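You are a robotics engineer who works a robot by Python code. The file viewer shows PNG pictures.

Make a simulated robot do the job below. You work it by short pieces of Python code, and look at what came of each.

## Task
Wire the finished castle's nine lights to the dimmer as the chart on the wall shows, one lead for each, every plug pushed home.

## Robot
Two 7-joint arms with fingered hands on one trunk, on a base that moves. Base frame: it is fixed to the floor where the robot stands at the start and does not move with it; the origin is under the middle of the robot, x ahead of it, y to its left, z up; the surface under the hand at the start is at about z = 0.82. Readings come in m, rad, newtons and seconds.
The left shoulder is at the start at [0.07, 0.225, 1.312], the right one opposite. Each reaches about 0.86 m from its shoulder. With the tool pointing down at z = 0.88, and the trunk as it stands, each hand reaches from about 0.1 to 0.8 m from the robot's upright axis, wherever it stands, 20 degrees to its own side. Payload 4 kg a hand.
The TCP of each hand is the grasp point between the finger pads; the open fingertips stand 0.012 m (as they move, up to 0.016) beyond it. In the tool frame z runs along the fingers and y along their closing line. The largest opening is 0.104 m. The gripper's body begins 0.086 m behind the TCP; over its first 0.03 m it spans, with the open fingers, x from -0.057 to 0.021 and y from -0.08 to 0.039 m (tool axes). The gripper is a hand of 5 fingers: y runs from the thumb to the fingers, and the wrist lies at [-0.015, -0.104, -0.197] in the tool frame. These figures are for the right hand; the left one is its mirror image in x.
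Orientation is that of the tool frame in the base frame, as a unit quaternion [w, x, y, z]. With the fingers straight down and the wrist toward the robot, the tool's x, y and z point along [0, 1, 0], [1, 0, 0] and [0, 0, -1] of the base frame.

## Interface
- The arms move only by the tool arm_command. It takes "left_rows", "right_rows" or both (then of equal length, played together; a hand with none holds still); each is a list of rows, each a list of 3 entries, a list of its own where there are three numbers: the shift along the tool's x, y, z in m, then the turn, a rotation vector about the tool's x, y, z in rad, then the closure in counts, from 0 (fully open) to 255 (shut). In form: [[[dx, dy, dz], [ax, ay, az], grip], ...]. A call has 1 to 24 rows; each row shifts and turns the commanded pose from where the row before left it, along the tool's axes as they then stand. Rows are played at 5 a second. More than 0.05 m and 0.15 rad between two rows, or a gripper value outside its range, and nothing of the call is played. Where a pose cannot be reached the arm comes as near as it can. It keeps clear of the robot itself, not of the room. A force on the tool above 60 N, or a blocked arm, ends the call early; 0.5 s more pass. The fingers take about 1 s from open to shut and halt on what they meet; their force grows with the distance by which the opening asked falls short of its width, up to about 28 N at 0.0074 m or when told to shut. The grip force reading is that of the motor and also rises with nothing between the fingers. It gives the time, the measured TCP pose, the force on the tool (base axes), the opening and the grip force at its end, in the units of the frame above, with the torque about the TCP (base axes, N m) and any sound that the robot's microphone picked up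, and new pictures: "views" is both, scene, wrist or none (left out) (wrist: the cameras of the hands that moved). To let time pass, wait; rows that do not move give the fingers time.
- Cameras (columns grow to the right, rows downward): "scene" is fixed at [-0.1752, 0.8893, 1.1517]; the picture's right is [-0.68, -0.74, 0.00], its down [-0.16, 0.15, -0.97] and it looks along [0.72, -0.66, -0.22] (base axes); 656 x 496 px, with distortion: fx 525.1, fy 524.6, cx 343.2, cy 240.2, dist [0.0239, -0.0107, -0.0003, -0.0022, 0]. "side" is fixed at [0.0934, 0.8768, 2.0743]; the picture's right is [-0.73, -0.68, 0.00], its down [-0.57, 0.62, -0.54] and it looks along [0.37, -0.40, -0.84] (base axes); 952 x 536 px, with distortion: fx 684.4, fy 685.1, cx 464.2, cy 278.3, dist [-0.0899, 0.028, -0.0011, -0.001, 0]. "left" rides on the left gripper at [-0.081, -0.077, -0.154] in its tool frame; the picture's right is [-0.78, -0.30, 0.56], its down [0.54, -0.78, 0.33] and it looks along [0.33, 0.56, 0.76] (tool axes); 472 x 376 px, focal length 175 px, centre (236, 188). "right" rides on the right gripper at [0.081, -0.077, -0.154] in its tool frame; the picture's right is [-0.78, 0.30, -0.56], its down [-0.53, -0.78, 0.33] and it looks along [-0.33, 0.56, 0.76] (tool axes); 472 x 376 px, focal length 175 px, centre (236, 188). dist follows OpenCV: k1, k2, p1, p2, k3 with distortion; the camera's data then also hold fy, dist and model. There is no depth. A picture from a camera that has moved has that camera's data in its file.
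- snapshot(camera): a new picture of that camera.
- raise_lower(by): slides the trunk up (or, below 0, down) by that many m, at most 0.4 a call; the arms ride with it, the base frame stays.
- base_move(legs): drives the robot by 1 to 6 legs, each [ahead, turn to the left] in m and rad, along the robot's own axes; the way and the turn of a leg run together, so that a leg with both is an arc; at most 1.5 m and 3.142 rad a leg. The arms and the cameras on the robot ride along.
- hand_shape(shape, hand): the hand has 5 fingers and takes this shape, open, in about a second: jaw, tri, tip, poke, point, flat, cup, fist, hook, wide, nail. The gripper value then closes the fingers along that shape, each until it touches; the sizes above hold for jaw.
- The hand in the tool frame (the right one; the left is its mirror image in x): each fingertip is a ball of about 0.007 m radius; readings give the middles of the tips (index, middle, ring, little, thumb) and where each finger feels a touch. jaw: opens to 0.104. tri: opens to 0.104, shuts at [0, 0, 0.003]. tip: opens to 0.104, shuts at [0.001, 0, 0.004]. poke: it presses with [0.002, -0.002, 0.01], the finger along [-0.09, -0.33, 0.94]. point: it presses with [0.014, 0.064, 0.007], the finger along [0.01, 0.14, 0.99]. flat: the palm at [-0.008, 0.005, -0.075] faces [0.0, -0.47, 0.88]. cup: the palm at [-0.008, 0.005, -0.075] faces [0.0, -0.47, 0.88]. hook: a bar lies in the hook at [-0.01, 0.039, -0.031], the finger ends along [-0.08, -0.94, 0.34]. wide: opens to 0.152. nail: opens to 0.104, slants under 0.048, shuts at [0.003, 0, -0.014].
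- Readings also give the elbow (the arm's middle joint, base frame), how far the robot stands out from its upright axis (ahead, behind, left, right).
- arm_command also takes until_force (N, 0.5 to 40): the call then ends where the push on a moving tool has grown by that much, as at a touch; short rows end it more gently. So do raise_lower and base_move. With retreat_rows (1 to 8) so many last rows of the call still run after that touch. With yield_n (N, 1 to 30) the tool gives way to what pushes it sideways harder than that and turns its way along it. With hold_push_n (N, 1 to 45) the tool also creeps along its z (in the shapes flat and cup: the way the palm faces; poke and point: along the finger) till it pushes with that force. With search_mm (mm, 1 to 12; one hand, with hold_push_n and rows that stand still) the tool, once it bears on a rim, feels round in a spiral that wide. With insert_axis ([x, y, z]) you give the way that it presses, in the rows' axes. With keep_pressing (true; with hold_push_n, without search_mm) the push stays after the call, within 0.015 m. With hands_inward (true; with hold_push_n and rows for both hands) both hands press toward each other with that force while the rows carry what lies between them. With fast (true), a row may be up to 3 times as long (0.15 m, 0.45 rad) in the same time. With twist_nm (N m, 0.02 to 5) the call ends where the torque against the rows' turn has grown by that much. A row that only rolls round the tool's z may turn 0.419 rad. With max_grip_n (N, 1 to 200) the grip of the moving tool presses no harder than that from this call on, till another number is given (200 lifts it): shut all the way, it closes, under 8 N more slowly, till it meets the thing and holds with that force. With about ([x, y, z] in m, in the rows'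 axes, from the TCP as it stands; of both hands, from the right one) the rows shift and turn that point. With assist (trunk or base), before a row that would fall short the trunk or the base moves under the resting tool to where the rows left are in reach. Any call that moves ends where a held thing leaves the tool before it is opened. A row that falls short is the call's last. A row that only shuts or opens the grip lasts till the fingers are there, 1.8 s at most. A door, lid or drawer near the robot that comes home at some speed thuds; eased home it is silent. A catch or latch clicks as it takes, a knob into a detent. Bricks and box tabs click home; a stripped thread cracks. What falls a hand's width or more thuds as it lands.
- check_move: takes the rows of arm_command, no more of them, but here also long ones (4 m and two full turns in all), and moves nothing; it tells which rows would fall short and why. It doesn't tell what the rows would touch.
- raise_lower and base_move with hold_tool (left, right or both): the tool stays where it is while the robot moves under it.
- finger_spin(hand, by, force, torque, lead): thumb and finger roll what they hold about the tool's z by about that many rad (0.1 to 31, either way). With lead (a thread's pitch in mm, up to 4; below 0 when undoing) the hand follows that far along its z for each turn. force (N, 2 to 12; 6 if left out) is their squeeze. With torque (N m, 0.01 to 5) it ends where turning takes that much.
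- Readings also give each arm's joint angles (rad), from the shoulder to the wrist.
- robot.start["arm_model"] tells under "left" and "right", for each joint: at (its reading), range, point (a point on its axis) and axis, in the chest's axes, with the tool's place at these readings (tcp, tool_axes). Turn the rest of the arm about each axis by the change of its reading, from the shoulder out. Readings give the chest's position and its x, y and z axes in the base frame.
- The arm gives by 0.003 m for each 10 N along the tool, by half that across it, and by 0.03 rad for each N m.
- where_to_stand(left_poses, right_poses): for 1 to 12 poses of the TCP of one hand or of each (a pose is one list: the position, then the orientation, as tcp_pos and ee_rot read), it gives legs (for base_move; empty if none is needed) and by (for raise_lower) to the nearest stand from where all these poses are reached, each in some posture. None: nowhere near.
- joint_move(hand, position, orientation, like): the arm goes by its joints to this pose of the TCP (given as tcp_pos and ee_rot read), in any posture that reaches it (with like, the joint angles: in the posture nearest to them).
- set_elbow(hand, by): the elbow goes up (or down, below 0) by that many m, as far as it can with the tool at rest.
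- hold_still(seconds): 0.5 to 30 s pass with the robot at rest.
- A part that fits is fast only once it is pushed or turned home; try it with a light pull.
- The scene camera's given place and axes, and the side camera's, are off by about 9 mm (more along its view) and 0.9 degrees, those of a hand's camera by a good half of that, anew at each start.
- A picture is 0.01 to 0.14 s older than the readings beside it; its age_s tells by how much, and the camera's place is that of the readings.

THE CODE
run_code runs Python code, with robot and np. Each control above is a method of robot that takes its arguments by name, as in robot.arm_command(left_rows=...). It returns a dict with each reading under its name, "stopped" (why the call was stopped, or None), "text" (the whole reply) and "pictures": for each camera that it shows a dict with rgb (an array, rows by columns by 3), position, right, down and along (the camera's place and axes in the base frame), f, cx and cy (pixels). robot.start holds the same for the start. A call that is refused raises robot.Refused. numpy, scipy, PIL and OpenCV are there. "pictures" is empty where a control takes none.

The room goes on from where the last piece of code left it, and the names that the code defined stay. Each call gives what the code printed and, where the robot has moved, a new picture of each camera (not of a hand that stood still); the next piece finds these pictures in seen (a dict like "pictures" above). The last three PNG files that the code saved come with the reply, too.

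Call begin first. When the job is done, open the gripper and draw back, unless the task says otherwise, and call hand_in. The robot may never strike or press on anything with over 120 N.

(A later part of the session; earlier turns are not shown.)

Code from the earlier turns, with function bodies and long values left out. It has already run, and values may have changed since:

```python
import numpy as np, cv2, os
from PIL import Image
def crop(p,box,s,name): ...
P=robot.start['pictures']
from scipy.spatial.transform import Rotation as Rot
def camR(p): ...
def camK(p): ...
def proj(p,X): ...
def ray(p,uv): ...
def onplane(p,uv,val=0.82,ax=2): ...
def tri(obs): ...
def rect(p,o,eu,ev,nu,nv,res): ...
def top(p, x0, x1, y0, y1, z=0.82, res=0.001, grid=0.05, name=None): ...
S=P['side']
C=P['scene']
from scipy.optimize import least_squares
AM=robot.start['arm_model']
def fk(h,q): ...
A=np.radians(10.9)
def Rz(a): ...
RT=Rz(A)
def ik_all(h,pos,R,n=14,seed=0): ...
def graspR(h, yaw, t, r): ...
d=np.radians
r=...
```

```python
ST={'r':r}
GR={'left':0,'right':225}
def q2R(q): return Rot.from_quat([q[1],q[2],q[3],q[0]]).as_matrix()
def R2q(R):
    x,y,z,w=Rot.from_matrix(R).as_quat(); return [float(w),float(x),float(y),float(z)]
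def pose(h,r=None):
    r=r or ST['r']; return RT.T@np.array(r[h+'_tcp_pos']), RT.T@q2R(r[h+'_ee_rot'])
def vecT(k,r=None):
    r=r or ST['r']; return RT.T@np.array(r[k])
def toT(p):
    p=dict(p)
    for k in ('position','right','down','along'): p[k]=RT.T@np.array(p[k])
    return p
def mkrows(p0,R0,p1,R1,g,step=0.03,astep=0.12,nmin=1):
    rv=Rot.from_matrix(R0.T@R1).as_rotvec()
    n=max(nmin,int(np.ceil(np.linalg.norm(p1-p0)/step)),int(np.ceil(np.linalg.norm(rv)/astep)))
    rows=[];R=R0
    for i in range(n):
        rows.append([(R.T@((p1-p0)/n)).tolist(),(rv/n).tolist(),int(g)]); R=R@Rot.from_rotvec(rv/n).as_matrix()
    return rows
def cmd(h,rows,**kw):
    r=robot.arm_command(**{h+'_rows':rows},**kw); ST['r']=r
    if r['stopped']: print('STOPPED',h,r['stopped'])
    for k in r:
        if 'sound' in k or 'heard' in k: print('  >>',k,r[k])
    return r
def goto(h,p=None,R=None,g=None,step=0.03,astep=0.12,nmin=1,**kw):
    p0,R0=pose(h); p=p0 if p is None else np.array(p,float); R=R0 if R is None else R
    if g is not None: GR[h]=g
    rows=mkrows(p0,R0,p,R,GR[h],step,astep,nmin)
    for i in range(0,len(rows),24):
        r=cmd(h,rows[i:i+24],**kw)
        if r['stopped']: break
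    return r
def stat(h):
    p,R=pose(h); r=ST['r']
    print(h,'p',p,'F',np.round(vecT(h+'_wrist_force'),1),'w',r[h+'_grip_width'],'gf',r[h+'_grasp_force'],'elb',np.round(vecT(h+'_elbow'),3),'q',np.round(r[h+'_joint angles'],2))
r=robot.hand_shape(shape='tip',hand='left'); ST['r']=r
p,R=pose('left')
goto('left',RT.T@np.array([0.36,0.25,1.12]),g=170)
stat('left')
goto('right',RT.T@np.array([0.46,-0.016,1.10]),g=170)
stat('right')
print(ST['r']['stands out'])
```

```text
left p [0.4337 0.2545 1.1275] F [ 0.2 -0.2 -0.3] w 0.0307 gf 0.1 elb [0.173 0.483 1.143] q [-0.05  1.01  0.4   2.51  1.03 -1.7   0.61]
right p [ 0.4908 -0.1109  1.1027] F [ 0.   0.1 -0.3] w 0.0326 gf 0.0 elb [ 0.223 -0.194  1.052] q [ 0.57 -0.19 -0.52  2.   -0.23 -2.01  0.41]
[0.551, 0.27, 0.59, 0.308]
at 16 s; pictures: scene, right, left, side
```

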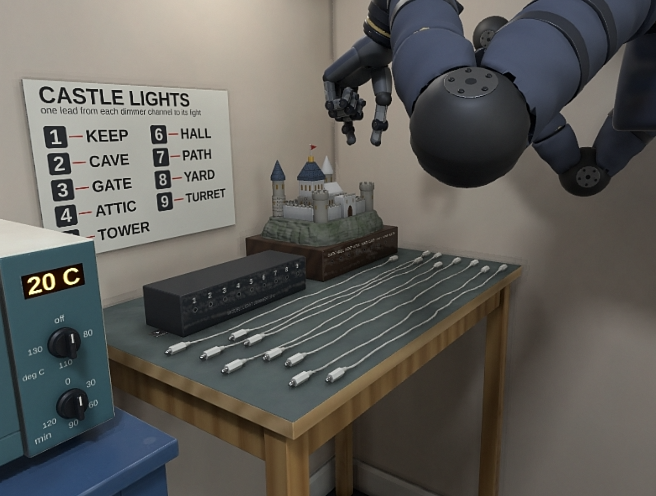

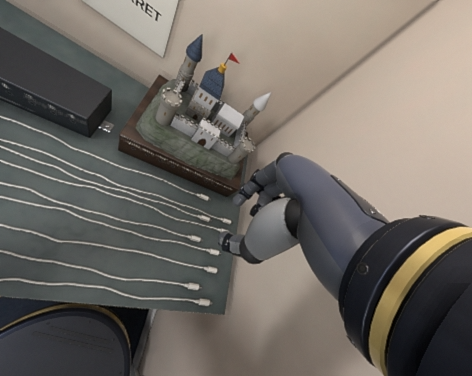

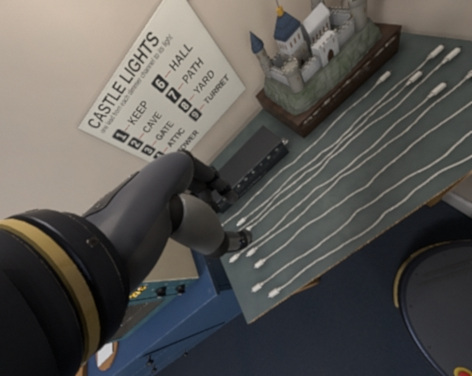

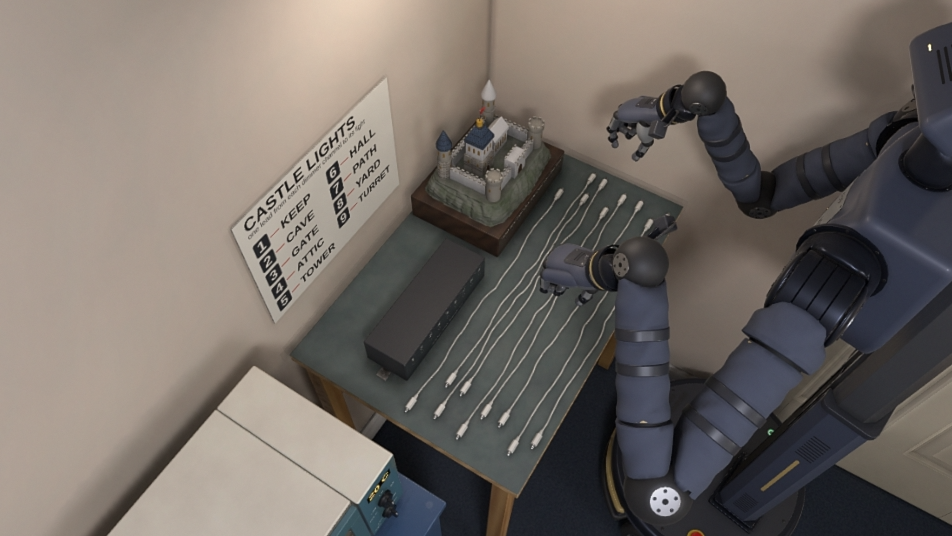

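```python
r=robot.base_move(legs=[[0,0.8]]); ST['r']=r
print(r['stopped'],r['robot x, y, heading'])
```

```text
None [-0.0002, 0.0034, 0.809]
at 19 s; pictures: scene, right, left, side
```

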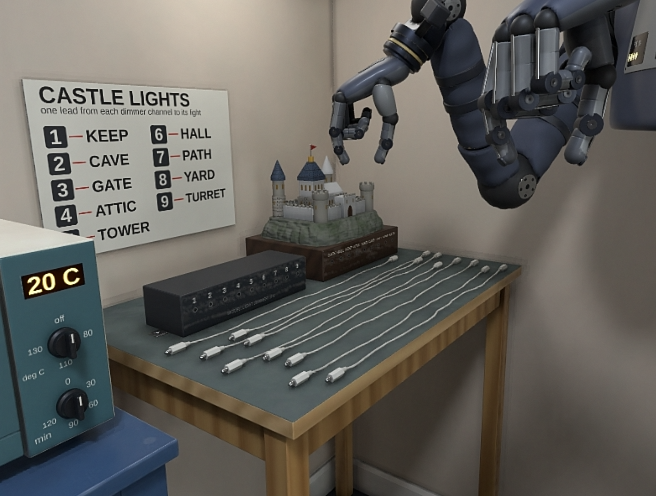

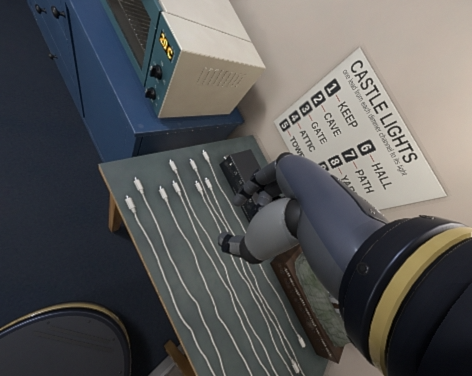

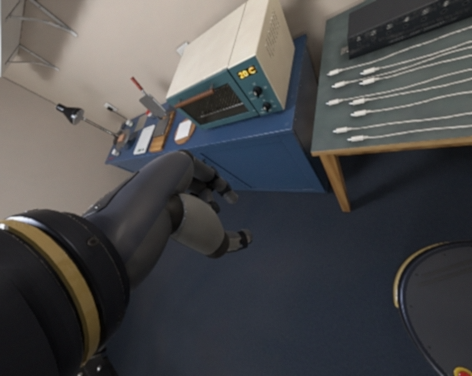

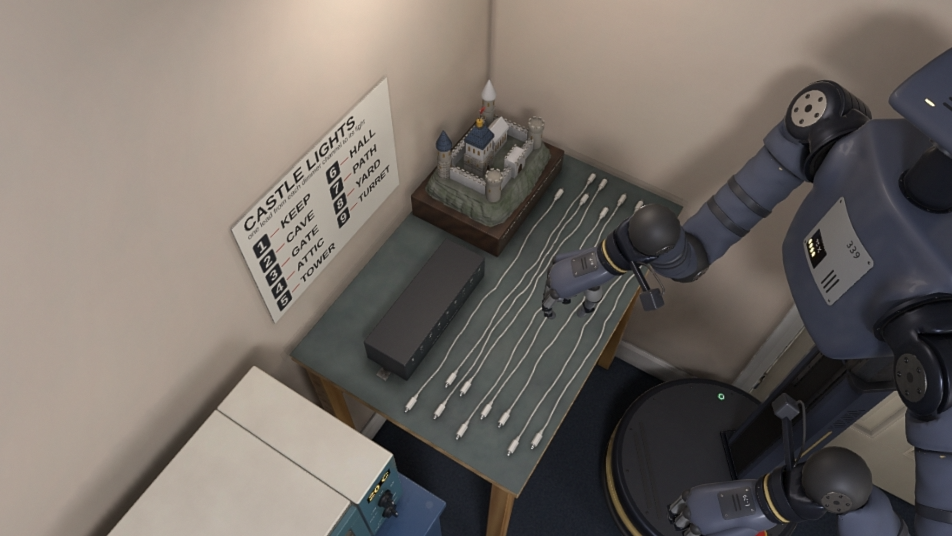

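```python
hd=r['robot x, y, heading'][2]
r=robot.base_move(legs=[[0,1.5-hd],[0.21,0]]); print(r['stopped'],r['robot x, y, heading'])
hd=r['robot x, y, heading'][2]
r=robot.base_move(legs=[[0,A-hd]]); ST['r']=r; print(r['stopped'],r['robot x, y, heading'])
print(vecT('chest position')); stat('left'); stat('right')
```

```text
None [0.018, 0.2115, 1.502]
None [0.018, 0.2119, 0.231]
[0.0558 0.2062 1.3133]
left p [0.4178 0.5555 1.127 ] F [ 0.6 -0.5 -0.3] w 0.0327 gf 0.0 elb [0.11  0.716 1.143] q [-0.06  1.01  0.4   2.51  1.02 -1.7   0.6 ]
right p [0.5581 0.2122 1.1033] F [ 0.7 -0.  -0.3] w 0.0338 gf 0.1 elb [0.317 0.067 1.051] q [ 0.57 -0.2  -0.52  1.99 -0.23 -2.01  0.41]
at 27 s; pictures: scene, right, left, side
```

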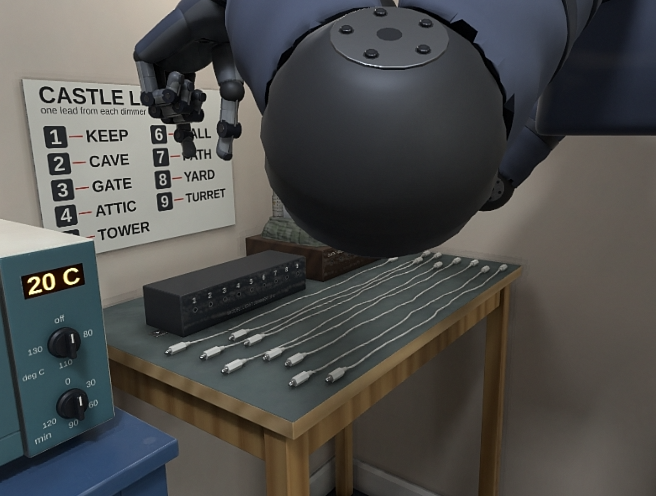

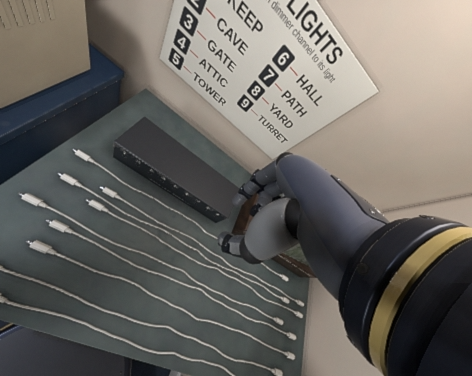

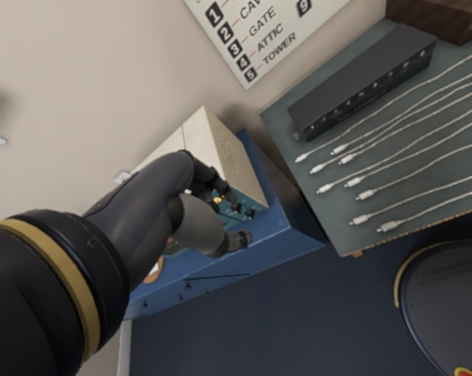

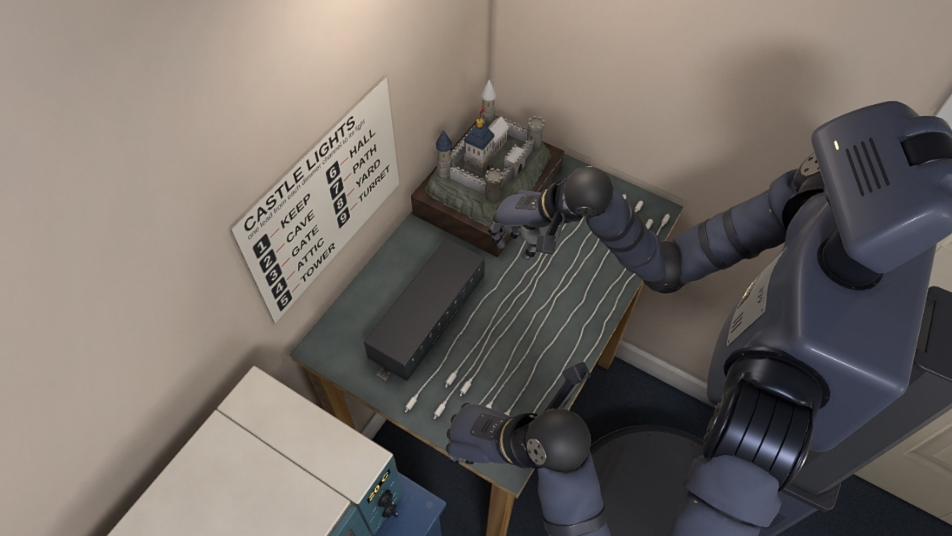

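```python
goto('right',(0.50,0.10,1.02),graspR('right',d(-60),d(20),0)); stat('right')
goto('right',(0.54,0.0,0.95),graspR('right',0,d(30),d(20))); stat('right')
goto('right',(0.58,-0.02,0.89),views='wrist'); stat('right')
p=ST['r']['pictures']['right']; crop(p,(0,0,472,376),2.5,'a.png')
```

```text
right p [0.5004 0.1015 1.0185] F [-0.1 -0.8  0. ] w 0.0338 gf 0.0 elb [ 0.279 -0.149  1.05 ] q [ 0.44  0.48 -0.78  2.33  0.15 -1.76  0.32]
STOPPED right stopped in row 10 (right hand): the arm was blocked (forearm on something outside); the commanded pose is now the measured one
right p [0.5344 0.0206 0.9606] F [ 0.1 -0.6 -1. ] w 0.0338 gf 0.0 elb [ 0.257 -0.262  1.127] q [ 0.46  0.91 -0.78  2.14  0.76 -1.16 -0.66]
STOPPED right stopped in row 2 (right hand): the arm was blocked; the commanded pose is now the measured one
right p [0.534  0.0204 0.9585] F [-0.5 -0.   0.4] w 0.0339 gf 0.0 elb [ 0.248 -0.257  1.118] q [ 0.43  0.89 -0.74  2.14  0.75 -1.18 -0.68]
at 32 s; hardest press of base, trunk or arm so far: 36 N; pictures: scene, right, side, a.png
```

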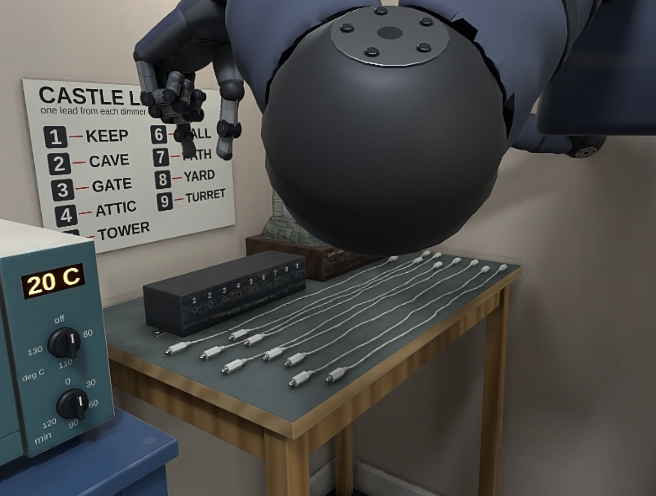

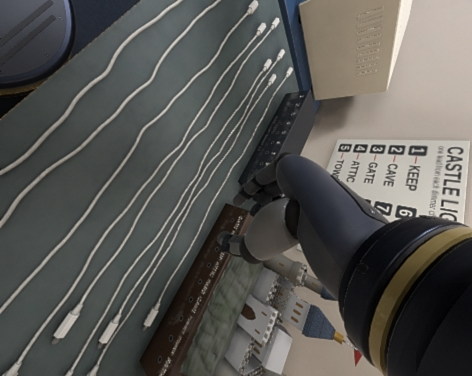

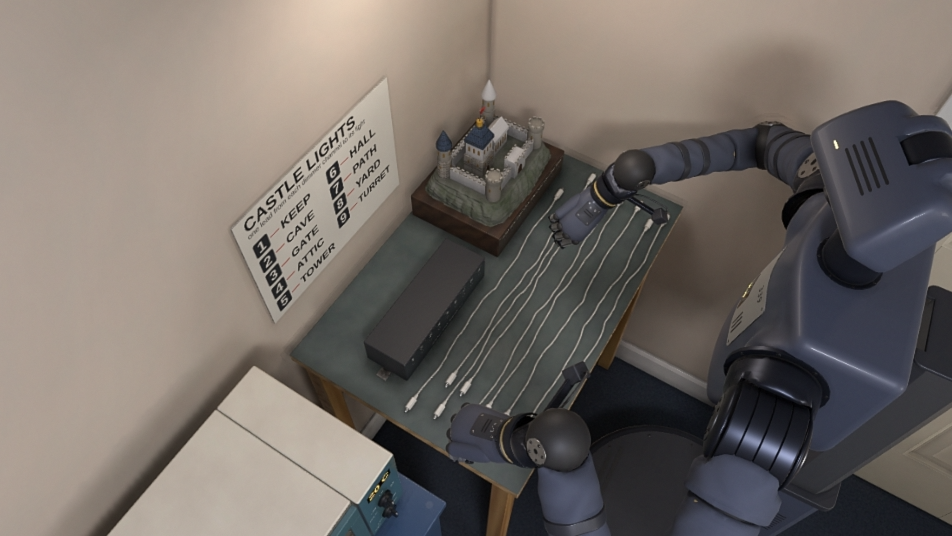

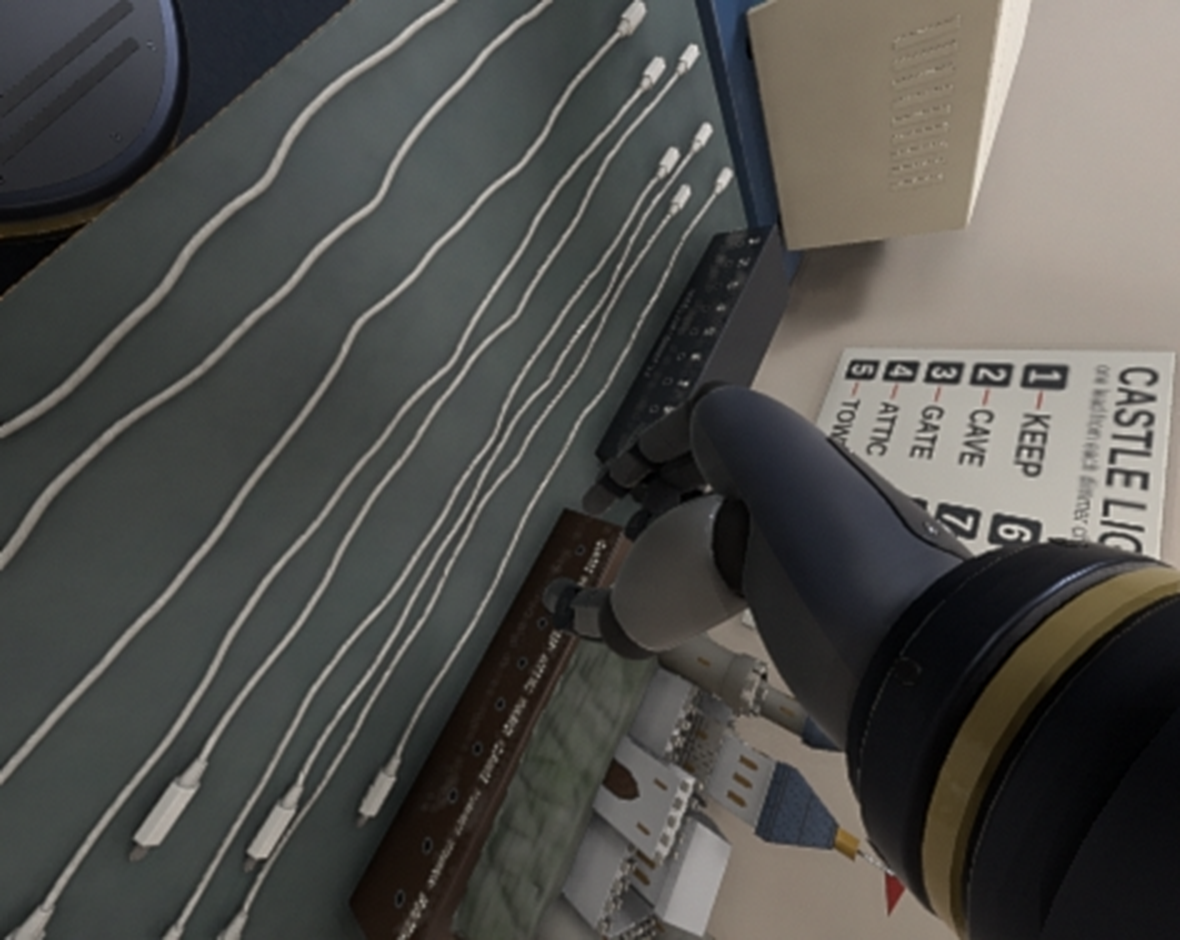

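```python
r=robot.set_elbow(hand='right',by=-0.10); ST['r']=r; print(r['stopped']); stat('right')
class Halt(Exception): pass
def cmd(h,rows,ok=False,**kw):
    r=robot.arm_command(**{h+'_rows':rows},**kw); ST['r']=r
    for k in r:
        if 'sound' in k or 'heard' in k: print('  >>',k,r[k])
    if r['stopped']:
        print('STOPPED',h,r['stopped'])
        if not ok: stat(h); raise Halt(r['stopped'])
    return r
print(r['text'])
```

```text
None
right p [0.5344 0.0204 0.9588] F [0.3 0.3 0.4] w 0.0339 gf 0.0 elb [ 0.203 -0.156  1.023] q [ 0.14  0.47 -0.25  2.14  0.6  -1.49 -1.09]
clock: 33.3
left_tcp_pos: [0.3038, 0.6228, 1.1268]
left_ee_rot: [0.001, 0.619, 0.785, 0.0]
left_wrist_force: [-0.4, -0.9, 0.5]
left_torque: [0.02, -0.01, 0.01]
left_grip_width: 0.0327
left_grasp_force: 0.0
left_shape: tip
left_fingertips: [[-0.0005, 0.0241, 0.0034], [0.0095, -0.003, -0.047], [0.0257, -0.0073, -0.0549], [0.0357, -0.0081, -0.0619], [-0.0005, -0.026, 0.0032]]
left_joint angles: [-0.051, 1.011, 0.396, 2.51, 1.025, -1.698, 0.604]
left_elbow: [-0.0259, 0.7246, 1.1435]
right_tcp_pos: [0.5209, 0.1211, 0.9588]
right_ee_rot: [0.259, -0.052, 0.956, -0.129]
right_wrist_force: [0.2, 0.3, 0.4]
right_torque: [-0.02, 0.01, 0.0]
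right_grip_width: 0.0339
right_grasp_force: 0.0
right_shape: tip
right_fingertips: [[0.0005, 0.0235, 0.0045], [-0.0088, -0.004, -0.0477], [-0.0245, -0.0075, -0.0552], [-0.0374, -0.0081, -0.0621], [0.0004, -0.025, 0.0034]]
right_joint angles: [0.136, 0.469, -0.253, 2.136, 0.599, -1.492, -1.086]
right_elbow: [0.229, -0.1148, 1.0232]
trunk travel left (down, up): [-0.807, 0.133]
robot x, y, heading: [0.0179, 0.2119, 0.233]
stands out: [0.507, 0.27, 0.59, 0.442]
chest position: [0.0146, 0.2127, 1.3121]
chest axes: [[0.9724, 0.2334, 0.0], [-0.2334, 0.9724, -0.0007], [-0.0002, 0.0007, 1.0]]
hardest press of base, trunk or arm so far: 36 N
stops so far: 2
at 33 s; hardest press of base, trunk or arm so far: 36 N; pictures: scene, side
```

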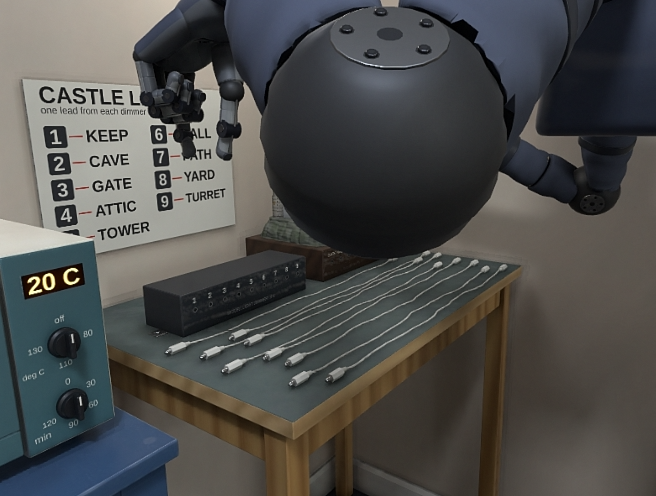

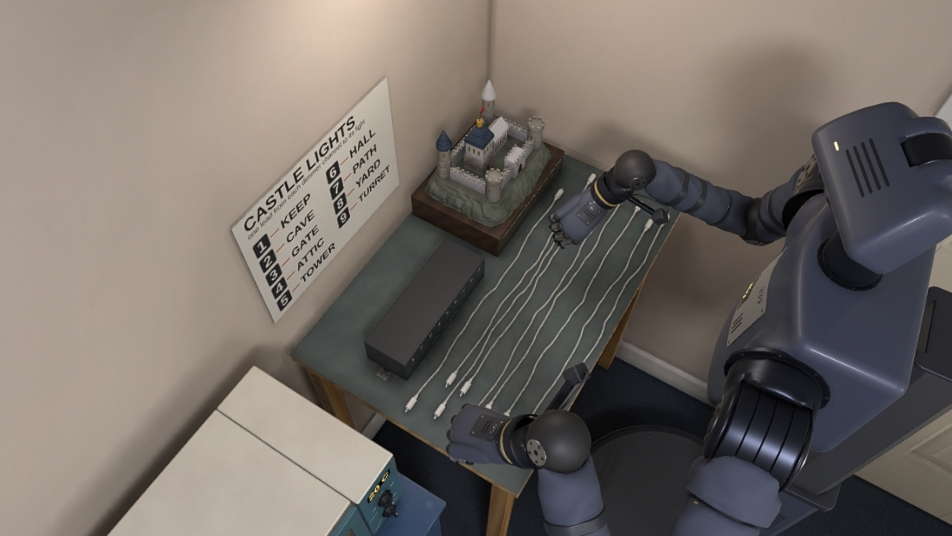

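```python
r=robot.raise_lower(by=0.125); ST['r']=r; print(r['stopped']); stat('right')
r=robot.base_move(legs=[[-0.06,0],[0,1.0],[0.125,0]]); print(r['stopped'],r['robot x, y, heading'])
if not r['stopped']:
    hd=r['robot x, y, heading'][2]
    r=robot.base_move(legs=[[0,(A-hd)*0.97]]); ST['r']=r; print(r['stopped'],r['robot x, y, heading'])
print(vecT('chest position')); stat('left'); stat('right')
```

```text
None
right p [0.5353 0.0192 1.0827] F [-0.5 -0.   0.3] w 0.0339 gf 0.0 elb [ 0.2   -0.157  1.146] q [ 0.14  0.47 -0.26  2.14  0.59 -1.49 -1.09]
None [-0.0015, 0.3166, 1.243]
None [-0.0003, 0.3162, 0.206]
[0.0563 0.3119 1.4375]
left p [0.4289 0.6481 1.2517] F [0.1 0.2 0. ] w 0.0327 gf 0.0 elb [0.128 0.82  1.266] q [-0.05  1.01  0.4   2.51  1.02 -1.7   0.6 ]
right p [0.5298 0.1098 1.0843] F [-0.2  0.2  0.2] w 0.0339 gf 0.1 elb [ 0.189 -0.058  1.144] q [ 0.14  0.47 -0.26  2.14  0.6  -1.49 -1.08]
at 43 s; hardest press of base, trunk or arm so far: 36 N; pictures: scene, right, left, side
```

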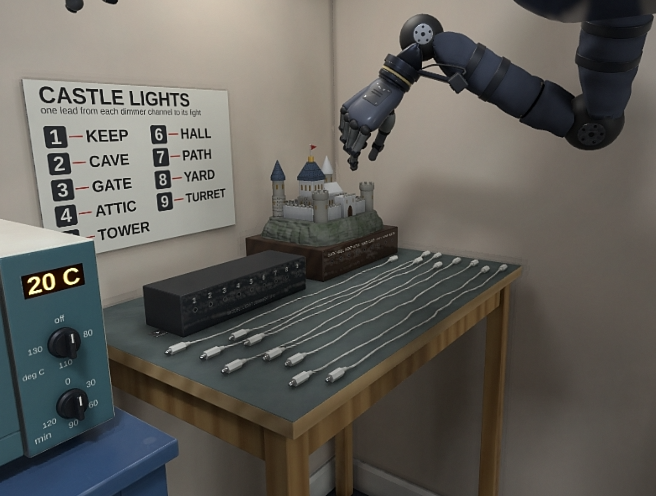

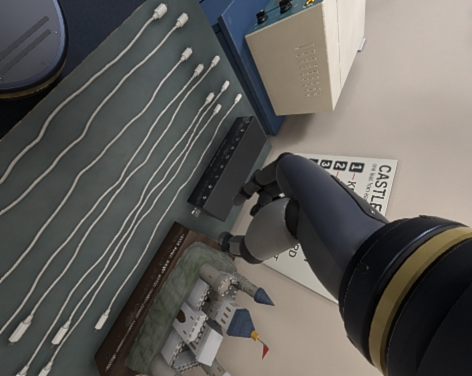

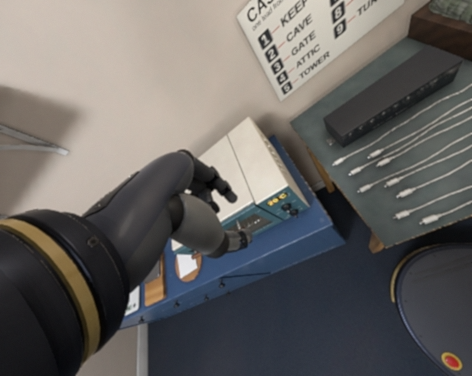

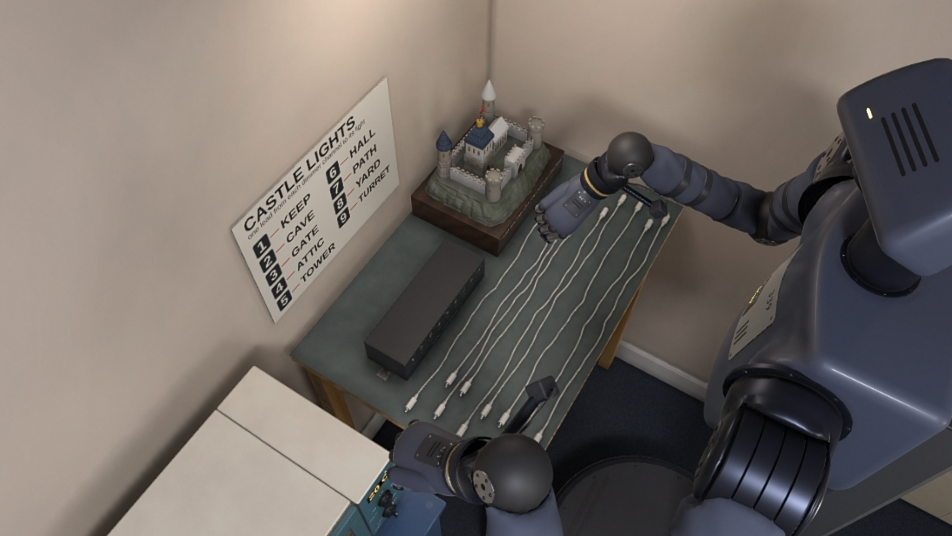

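```python
p,R=pose('left'); goto('left',(0.50,0.50,1.25)); stat('left')
r=robot.raise_lower(by=-0.125); ST['r']=r; print(r['stopped']); stat('right')
PICS=[]
def snap(h):
    r=robot.snapshot(camera=h)
    p=toT(r['pictures'][h])
    if h in('left','right'):
        if h+'_tcp_pos' in r: ST['r']=r
        p['tp'],p['tR']=pose(h); p['h']=h
    PICS.append(p); return p
goto('right',(0.55,0.0,0.93),graspR('right',0,d(30),d(20))); stat('right')
goto('right',(0.60,0.0,0.88)); stat('right')
p=snap('right'); crop(p,(0,0,472,376),2.5,'a.png')
print(robot.snapshot(camera='right').keys())
def face(p,u=0.665,v0=-0.24,v1=0.10,z0=0.81,z1=0.90,res=0.00025,name=None):
    im=rect(p,(u,v1,z1),(0,-1,0),(0,0,-1),int((v1-v0)/res),int((z1-z0)/res),res)
    if name: Image.fromarray(im).save(name)
    return im
face(p,name='b.png')
```

```text
left p [0.5004 0.5018 1.2491] F [0.2 0.2 0. ] w 0.0327 gf 0.0 elb [0.305 0.773 1.298] q [ 0.87  0.83 -0.74  2.39  0.78 -1.84  1.07]
None
right p [0.5304 0.1108 0.9592] F [-0.4 -0.2 -0.2] w 0.0339 gf 0.0 elb [ 0.193 -0.058  1.024] q [ 0.14  0.47 -0.26  2.14  0.6  -1.49 -1.09]
right p [ 0.5484 -0.001   0.9301] F [0.7 0.1 0.7] w 0.0339 gf 0.0 elb [ 0.173 -0.121  1.061] q [ 0.09  0.69 -0.1   1.92  0.92 -1.35 -1.49]
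right p [0.6004 0.0007 0.8785] F [-0.5  1.1  0.1] w 0.0339 gf 0.1 elb [ 0.209 -0.094  1.046] q [ 0.22  0.59 -0.2   1.65  0.87 -1.25 -1.62]
dict_keys(['stopped', 'text', 'taken', 'pictures'])
at 49 s; hardest press of base, trunk or arm so far: 36 N; pictures: scene, right, left, side, a.png, b.png
```

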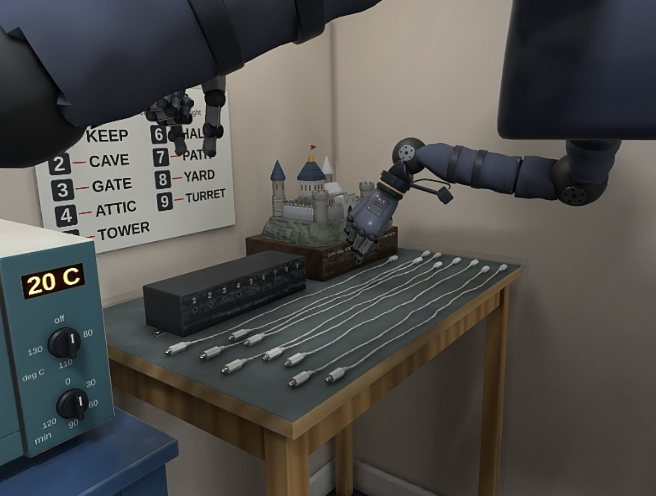

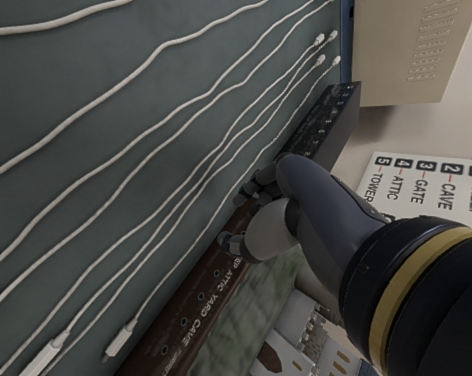

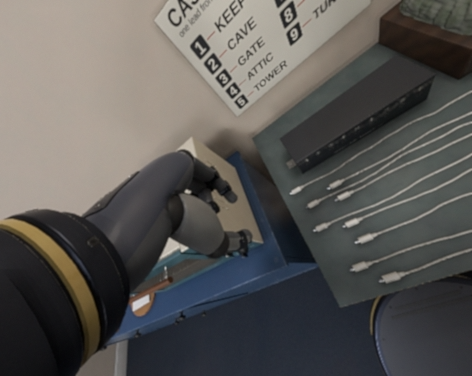

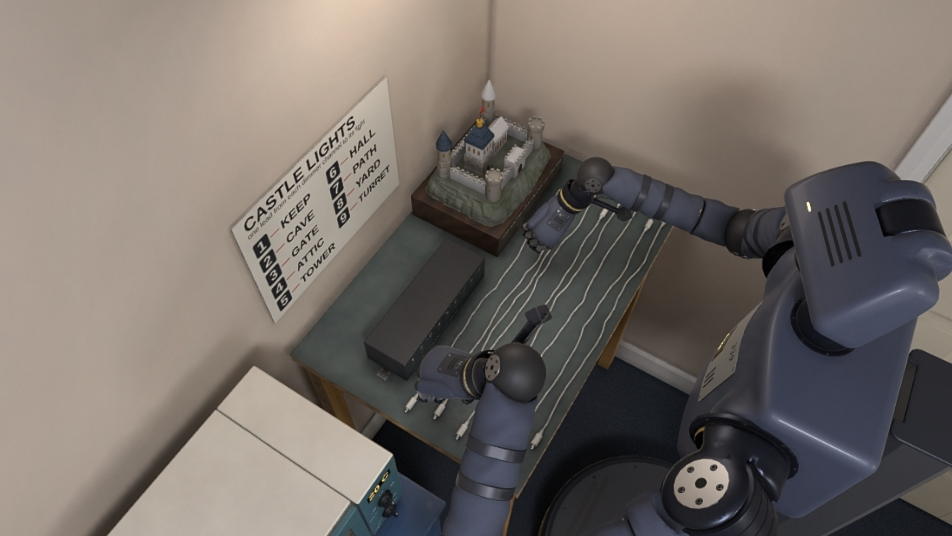

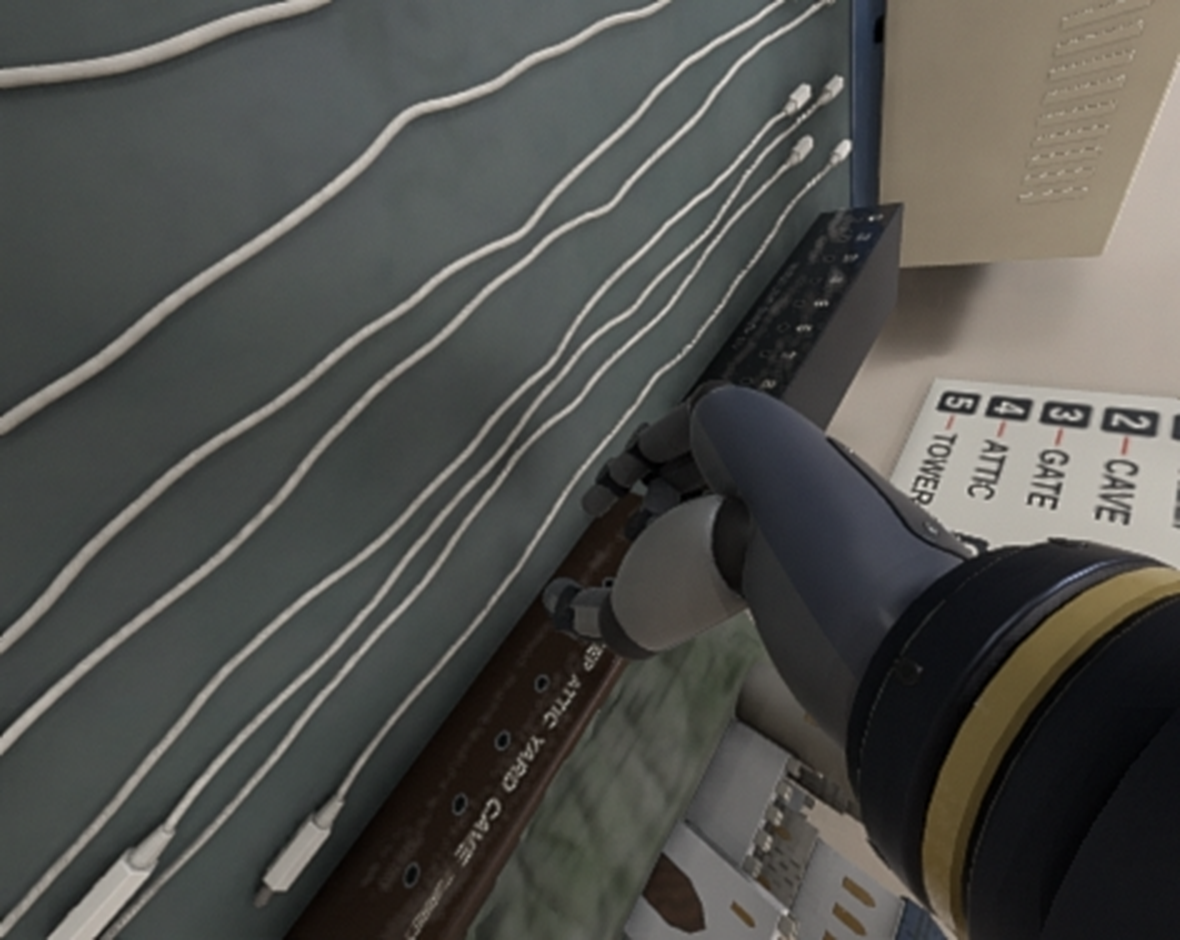

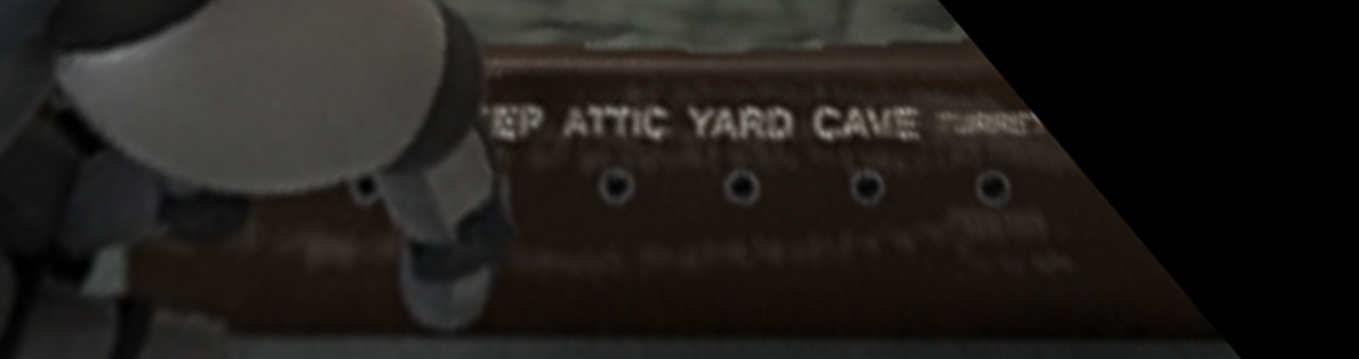

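```python
ims=[]
for pos,yaw,t,rr in [((0.60,0.11,0.88),0,30,20),((0.61,0.06,0.87),0,40,10),((0.60,-0.06,0.88),0,30,20),((0.60,-0.12,0.88),0,35,25)]:
    goto('right',pos,graspR('right',d(yaw),d(t),d(rr))); stat('right')
    p=snap('right'); ims.append(face(p))
Image.fromarray(np.vstack(ims)).save('b.png')
crop(p,(0,0,472,376),2.5,'a.png')
```

```text
right p [0.6004 0.1111 0.8808] F [ 0.7 -0.5  0.3] w 0.0339 gf 0.0 elb [ 0.231 -0.041  1.025] q [ 0.28  0.42 -0.36  1.72  0.64 -1.3  -1.41]
right p [0.6119 0.0584 0.8694] F [-0.1 -1.2 -0.2] w 0.0339 gf 0.1 elb [ 0.188 -0.074  1.033] q [ 0.14  0.53 -0.2   1.65  0.99 -1.   -1.75]
right p [ 0.5988 -0.0625  0.8829] F [-0.1 -0.1  0.5] w 0.0339 gf 0.0 elb [ 0.205 -0.126  1.07 ] q [ 0.21  0.72 -0.17  1.56  1.03 -1.22 -1.73]
right p [ 0.6014 -0.1181  0.879 ] F [-0.2  0.2 -0.6] w 0.0339 gf 0.0 elb [ 0.192 -0.137  1.08 ] q [ 0.15  0.77 -0.1   1.51  1.05 -1.12 -1.92]
at 54 s; hardest press of base, trunk or arm so far: 36 N; pictures: scene, right, side, b.png, a.png
```

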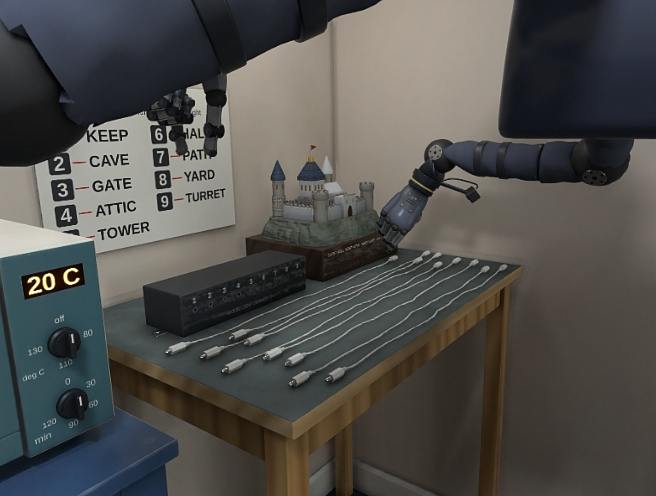

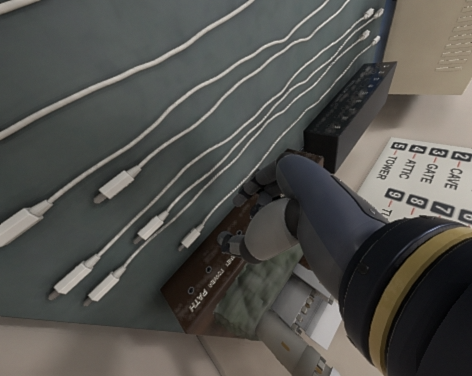

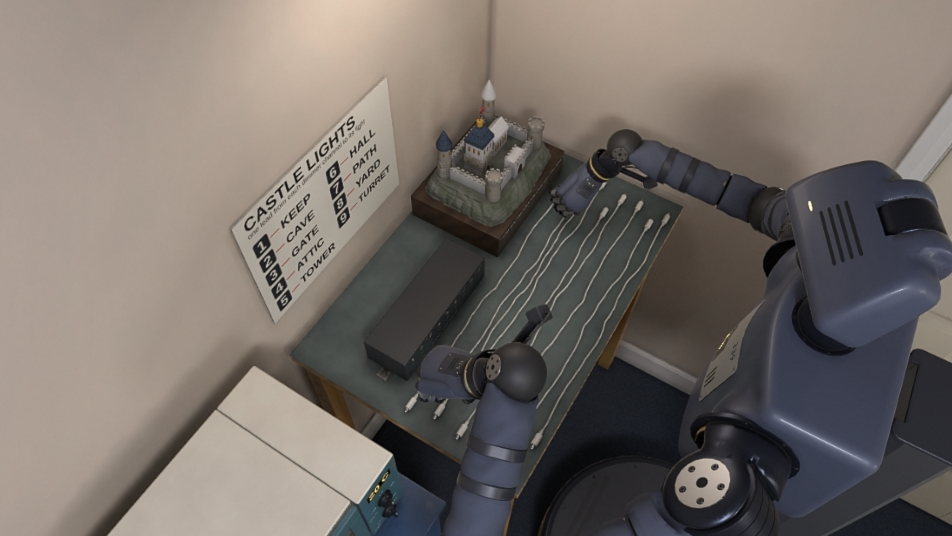

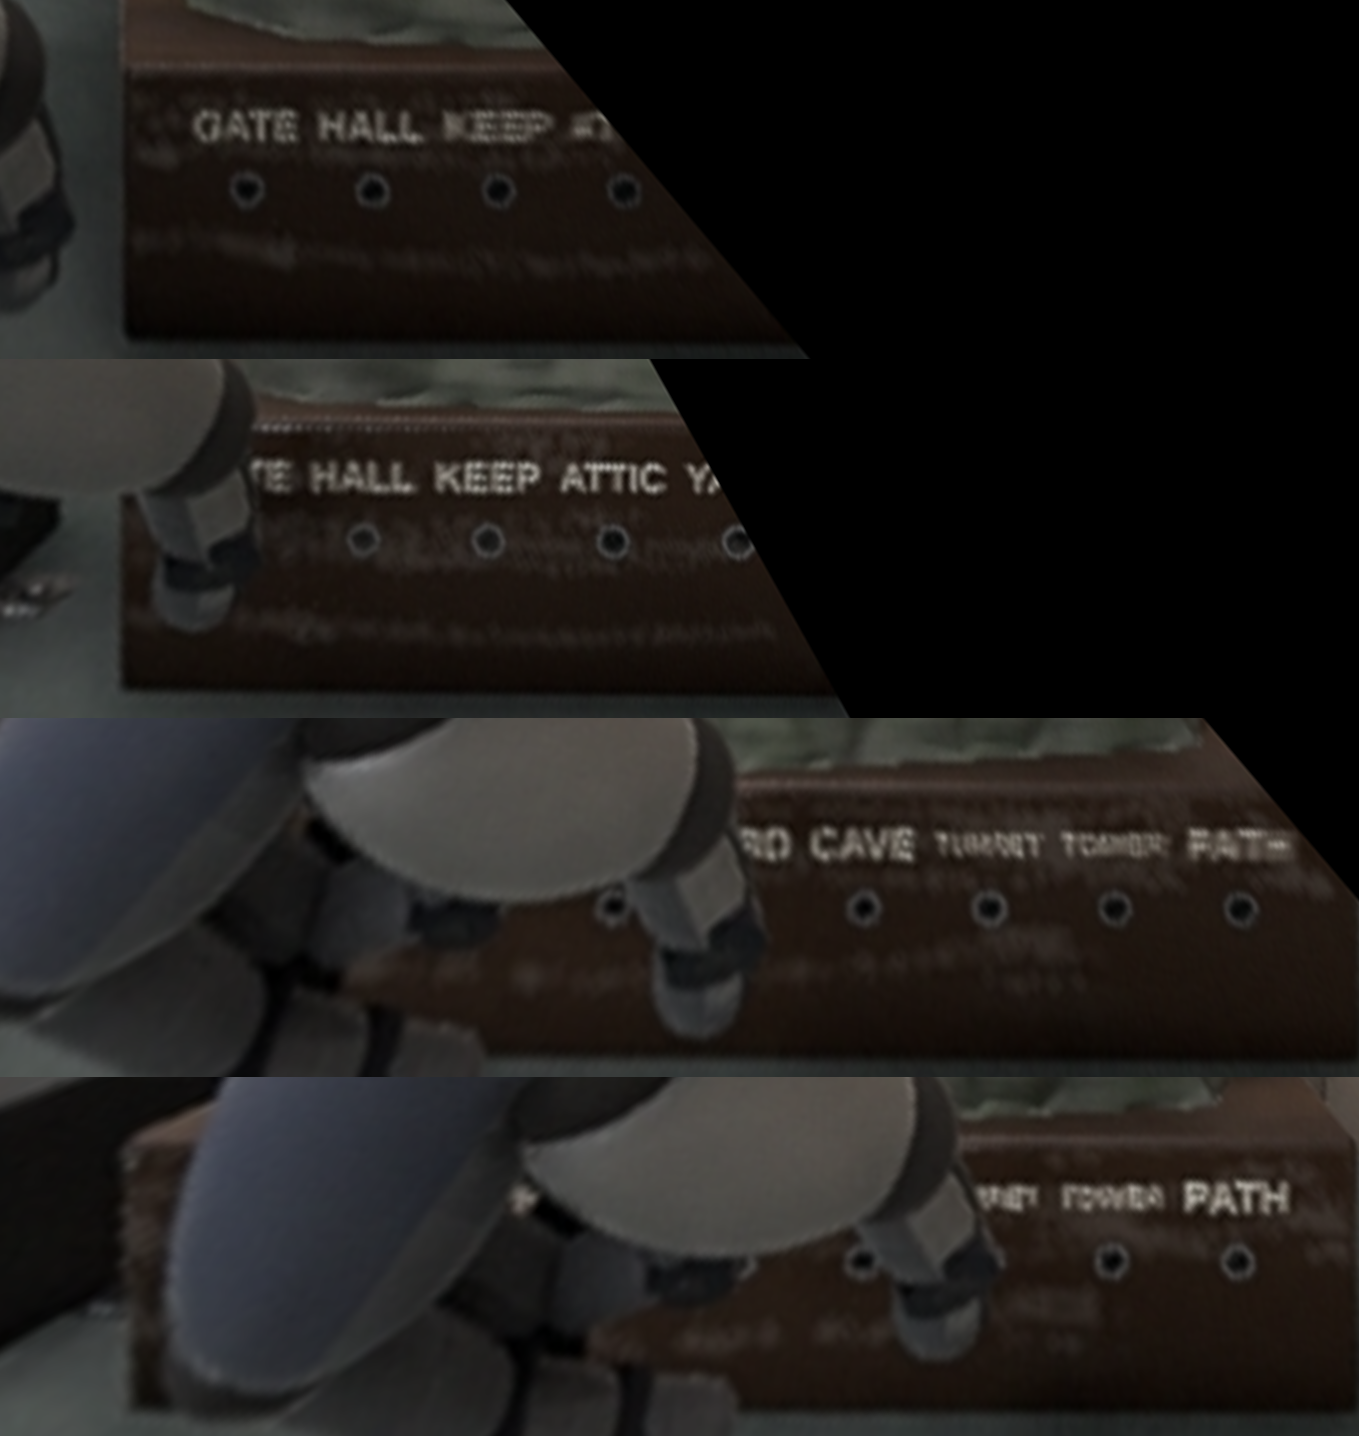

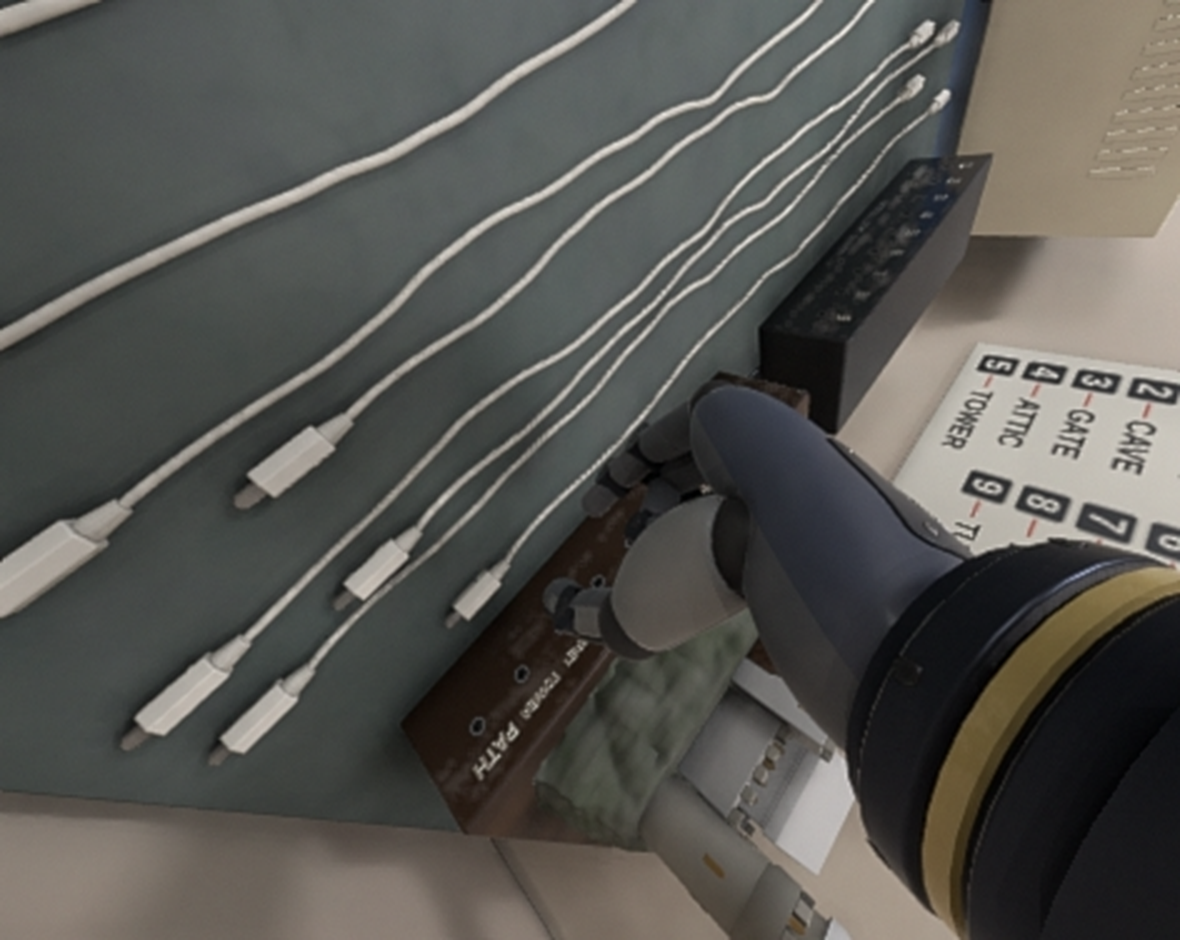

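```python
for pos,yaw,t,rr in [((0.60,-0.12,0.89),-30,30,10),((0.60,-0.13,0.89),-60,20,0),((0.58,-0.15,0.89),-90,20,-20),((0.60,-0.07,0.89),-90,0,-35),((0.60,0.02,0.89),-60,10,-30),((0.60,0.05,0.89),-30,30,-10),((0.60,0.10,0.89),15,30,0),((0.60,0.20,0.89),0,25,30),((0.60,0.30,0.89),-20,30,10)]:
    goto('right',pos,graspR('right',d(yaw),d(t),d(rr))); stat('right')
    p=snap('right')
def sheet(ps,name,n=3,s=1):
    ims=[p['rgb'] if isinstance(p,dict) else p for p in ps]
    while len(ims)%n: ims.append(np.zeros_like(ims[0]))
    im=np.vstack([np.hstack(ims[i:i+n]) for i in range(0,len(ims),n)])
    Image.fromarray(im).resize((int(im.shape[1]*s),int(im.shape[0]*s)),Image.LANCZOS).save(name)
sheet(PICS[-9:],'a.png')
```

```text
right p [ 0.5989 -0.1186  0.888 ] F [0.2 1.  0.4] w 0.0339 gf 0.0 elb [ 0.181 -0.117  1.057] q [ 0.11  0.67  0.05  1.56  0.93 -1.08 -1.34]
right p [ 0.5997 -0.1318  0.8898] F [-0.4  0.1  0.1] w 0.0339 gf 0.0 elb [ 0.183 -0.083  1.032] q [ 0.1   0.53  0.2   1.58  0.7  -1.09 -0.83]
right p [ 0.5794 -0.1509  0.8915] F [-0.5  0.1 -0.2] w 0.0339 gf 0.1 elb [0.129 0.016 0.989] q [-0.06  0.19  0.42  1.76  0.25 -0.73 -0.44]
right p [ 0.5997 -0.0666  0.8907] F [-0.4 -0.2 -0.2] w 0.0339 gf 0.0 elb [ 0.095 -0.019  1.001] q [-0.17  0.31  0.25  1.7   0.82 -0.38 -0.5 ]
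right p [0.6006 0.0206 0.8867] F [1.1 0.3 1. ] w 0.0339 gf 0.0 elb [ 0.122 -0.101  1.039] q [-0.11  0.61 -0.1   1.71  1.09 -0.39 -0.71]
right p [0.5994 0.0471 0.8924] F [ 1.1  0.4 -0.4] w 0.0339 gf 0.2 elb [ 0.162 -0.127  1.066] q [ 0.05  0.74 -0.31  1.77  0.93 -0.62 -0.92]
right p [0.6012 0.0995 0.8886] F [ 0.3  0.4 -0.1] w 0.0339 gf 0.2 elb [ 0.255 -0.128  1.094] q [ 0.44  0.75 -0.6   1.51  1.53 -1.04 -1.82]
right p [0.5993 0.2008 0.8932] F [-0.1 -0.1  0.6] w 0.0339 gf 0.1 elb [ 0.329 -0.032  1.076] q [ 0.66  0.43 -0.96  1.65  0.59 -1.37 -0.9 ]
right p [0.5999 0.3003 0.8909] F [ 0.4 -0.7  0.3] w 0.0339 gf 0.0 elb [0.3   0.021 1.039] q [ 0.52  0.25 -0.89  1.65  0.31 -1.17 -0.5 ]
at 68 s; hardest press of base, trunk or arm so far: 36 N; pictures: scene, right, side, a.png
```

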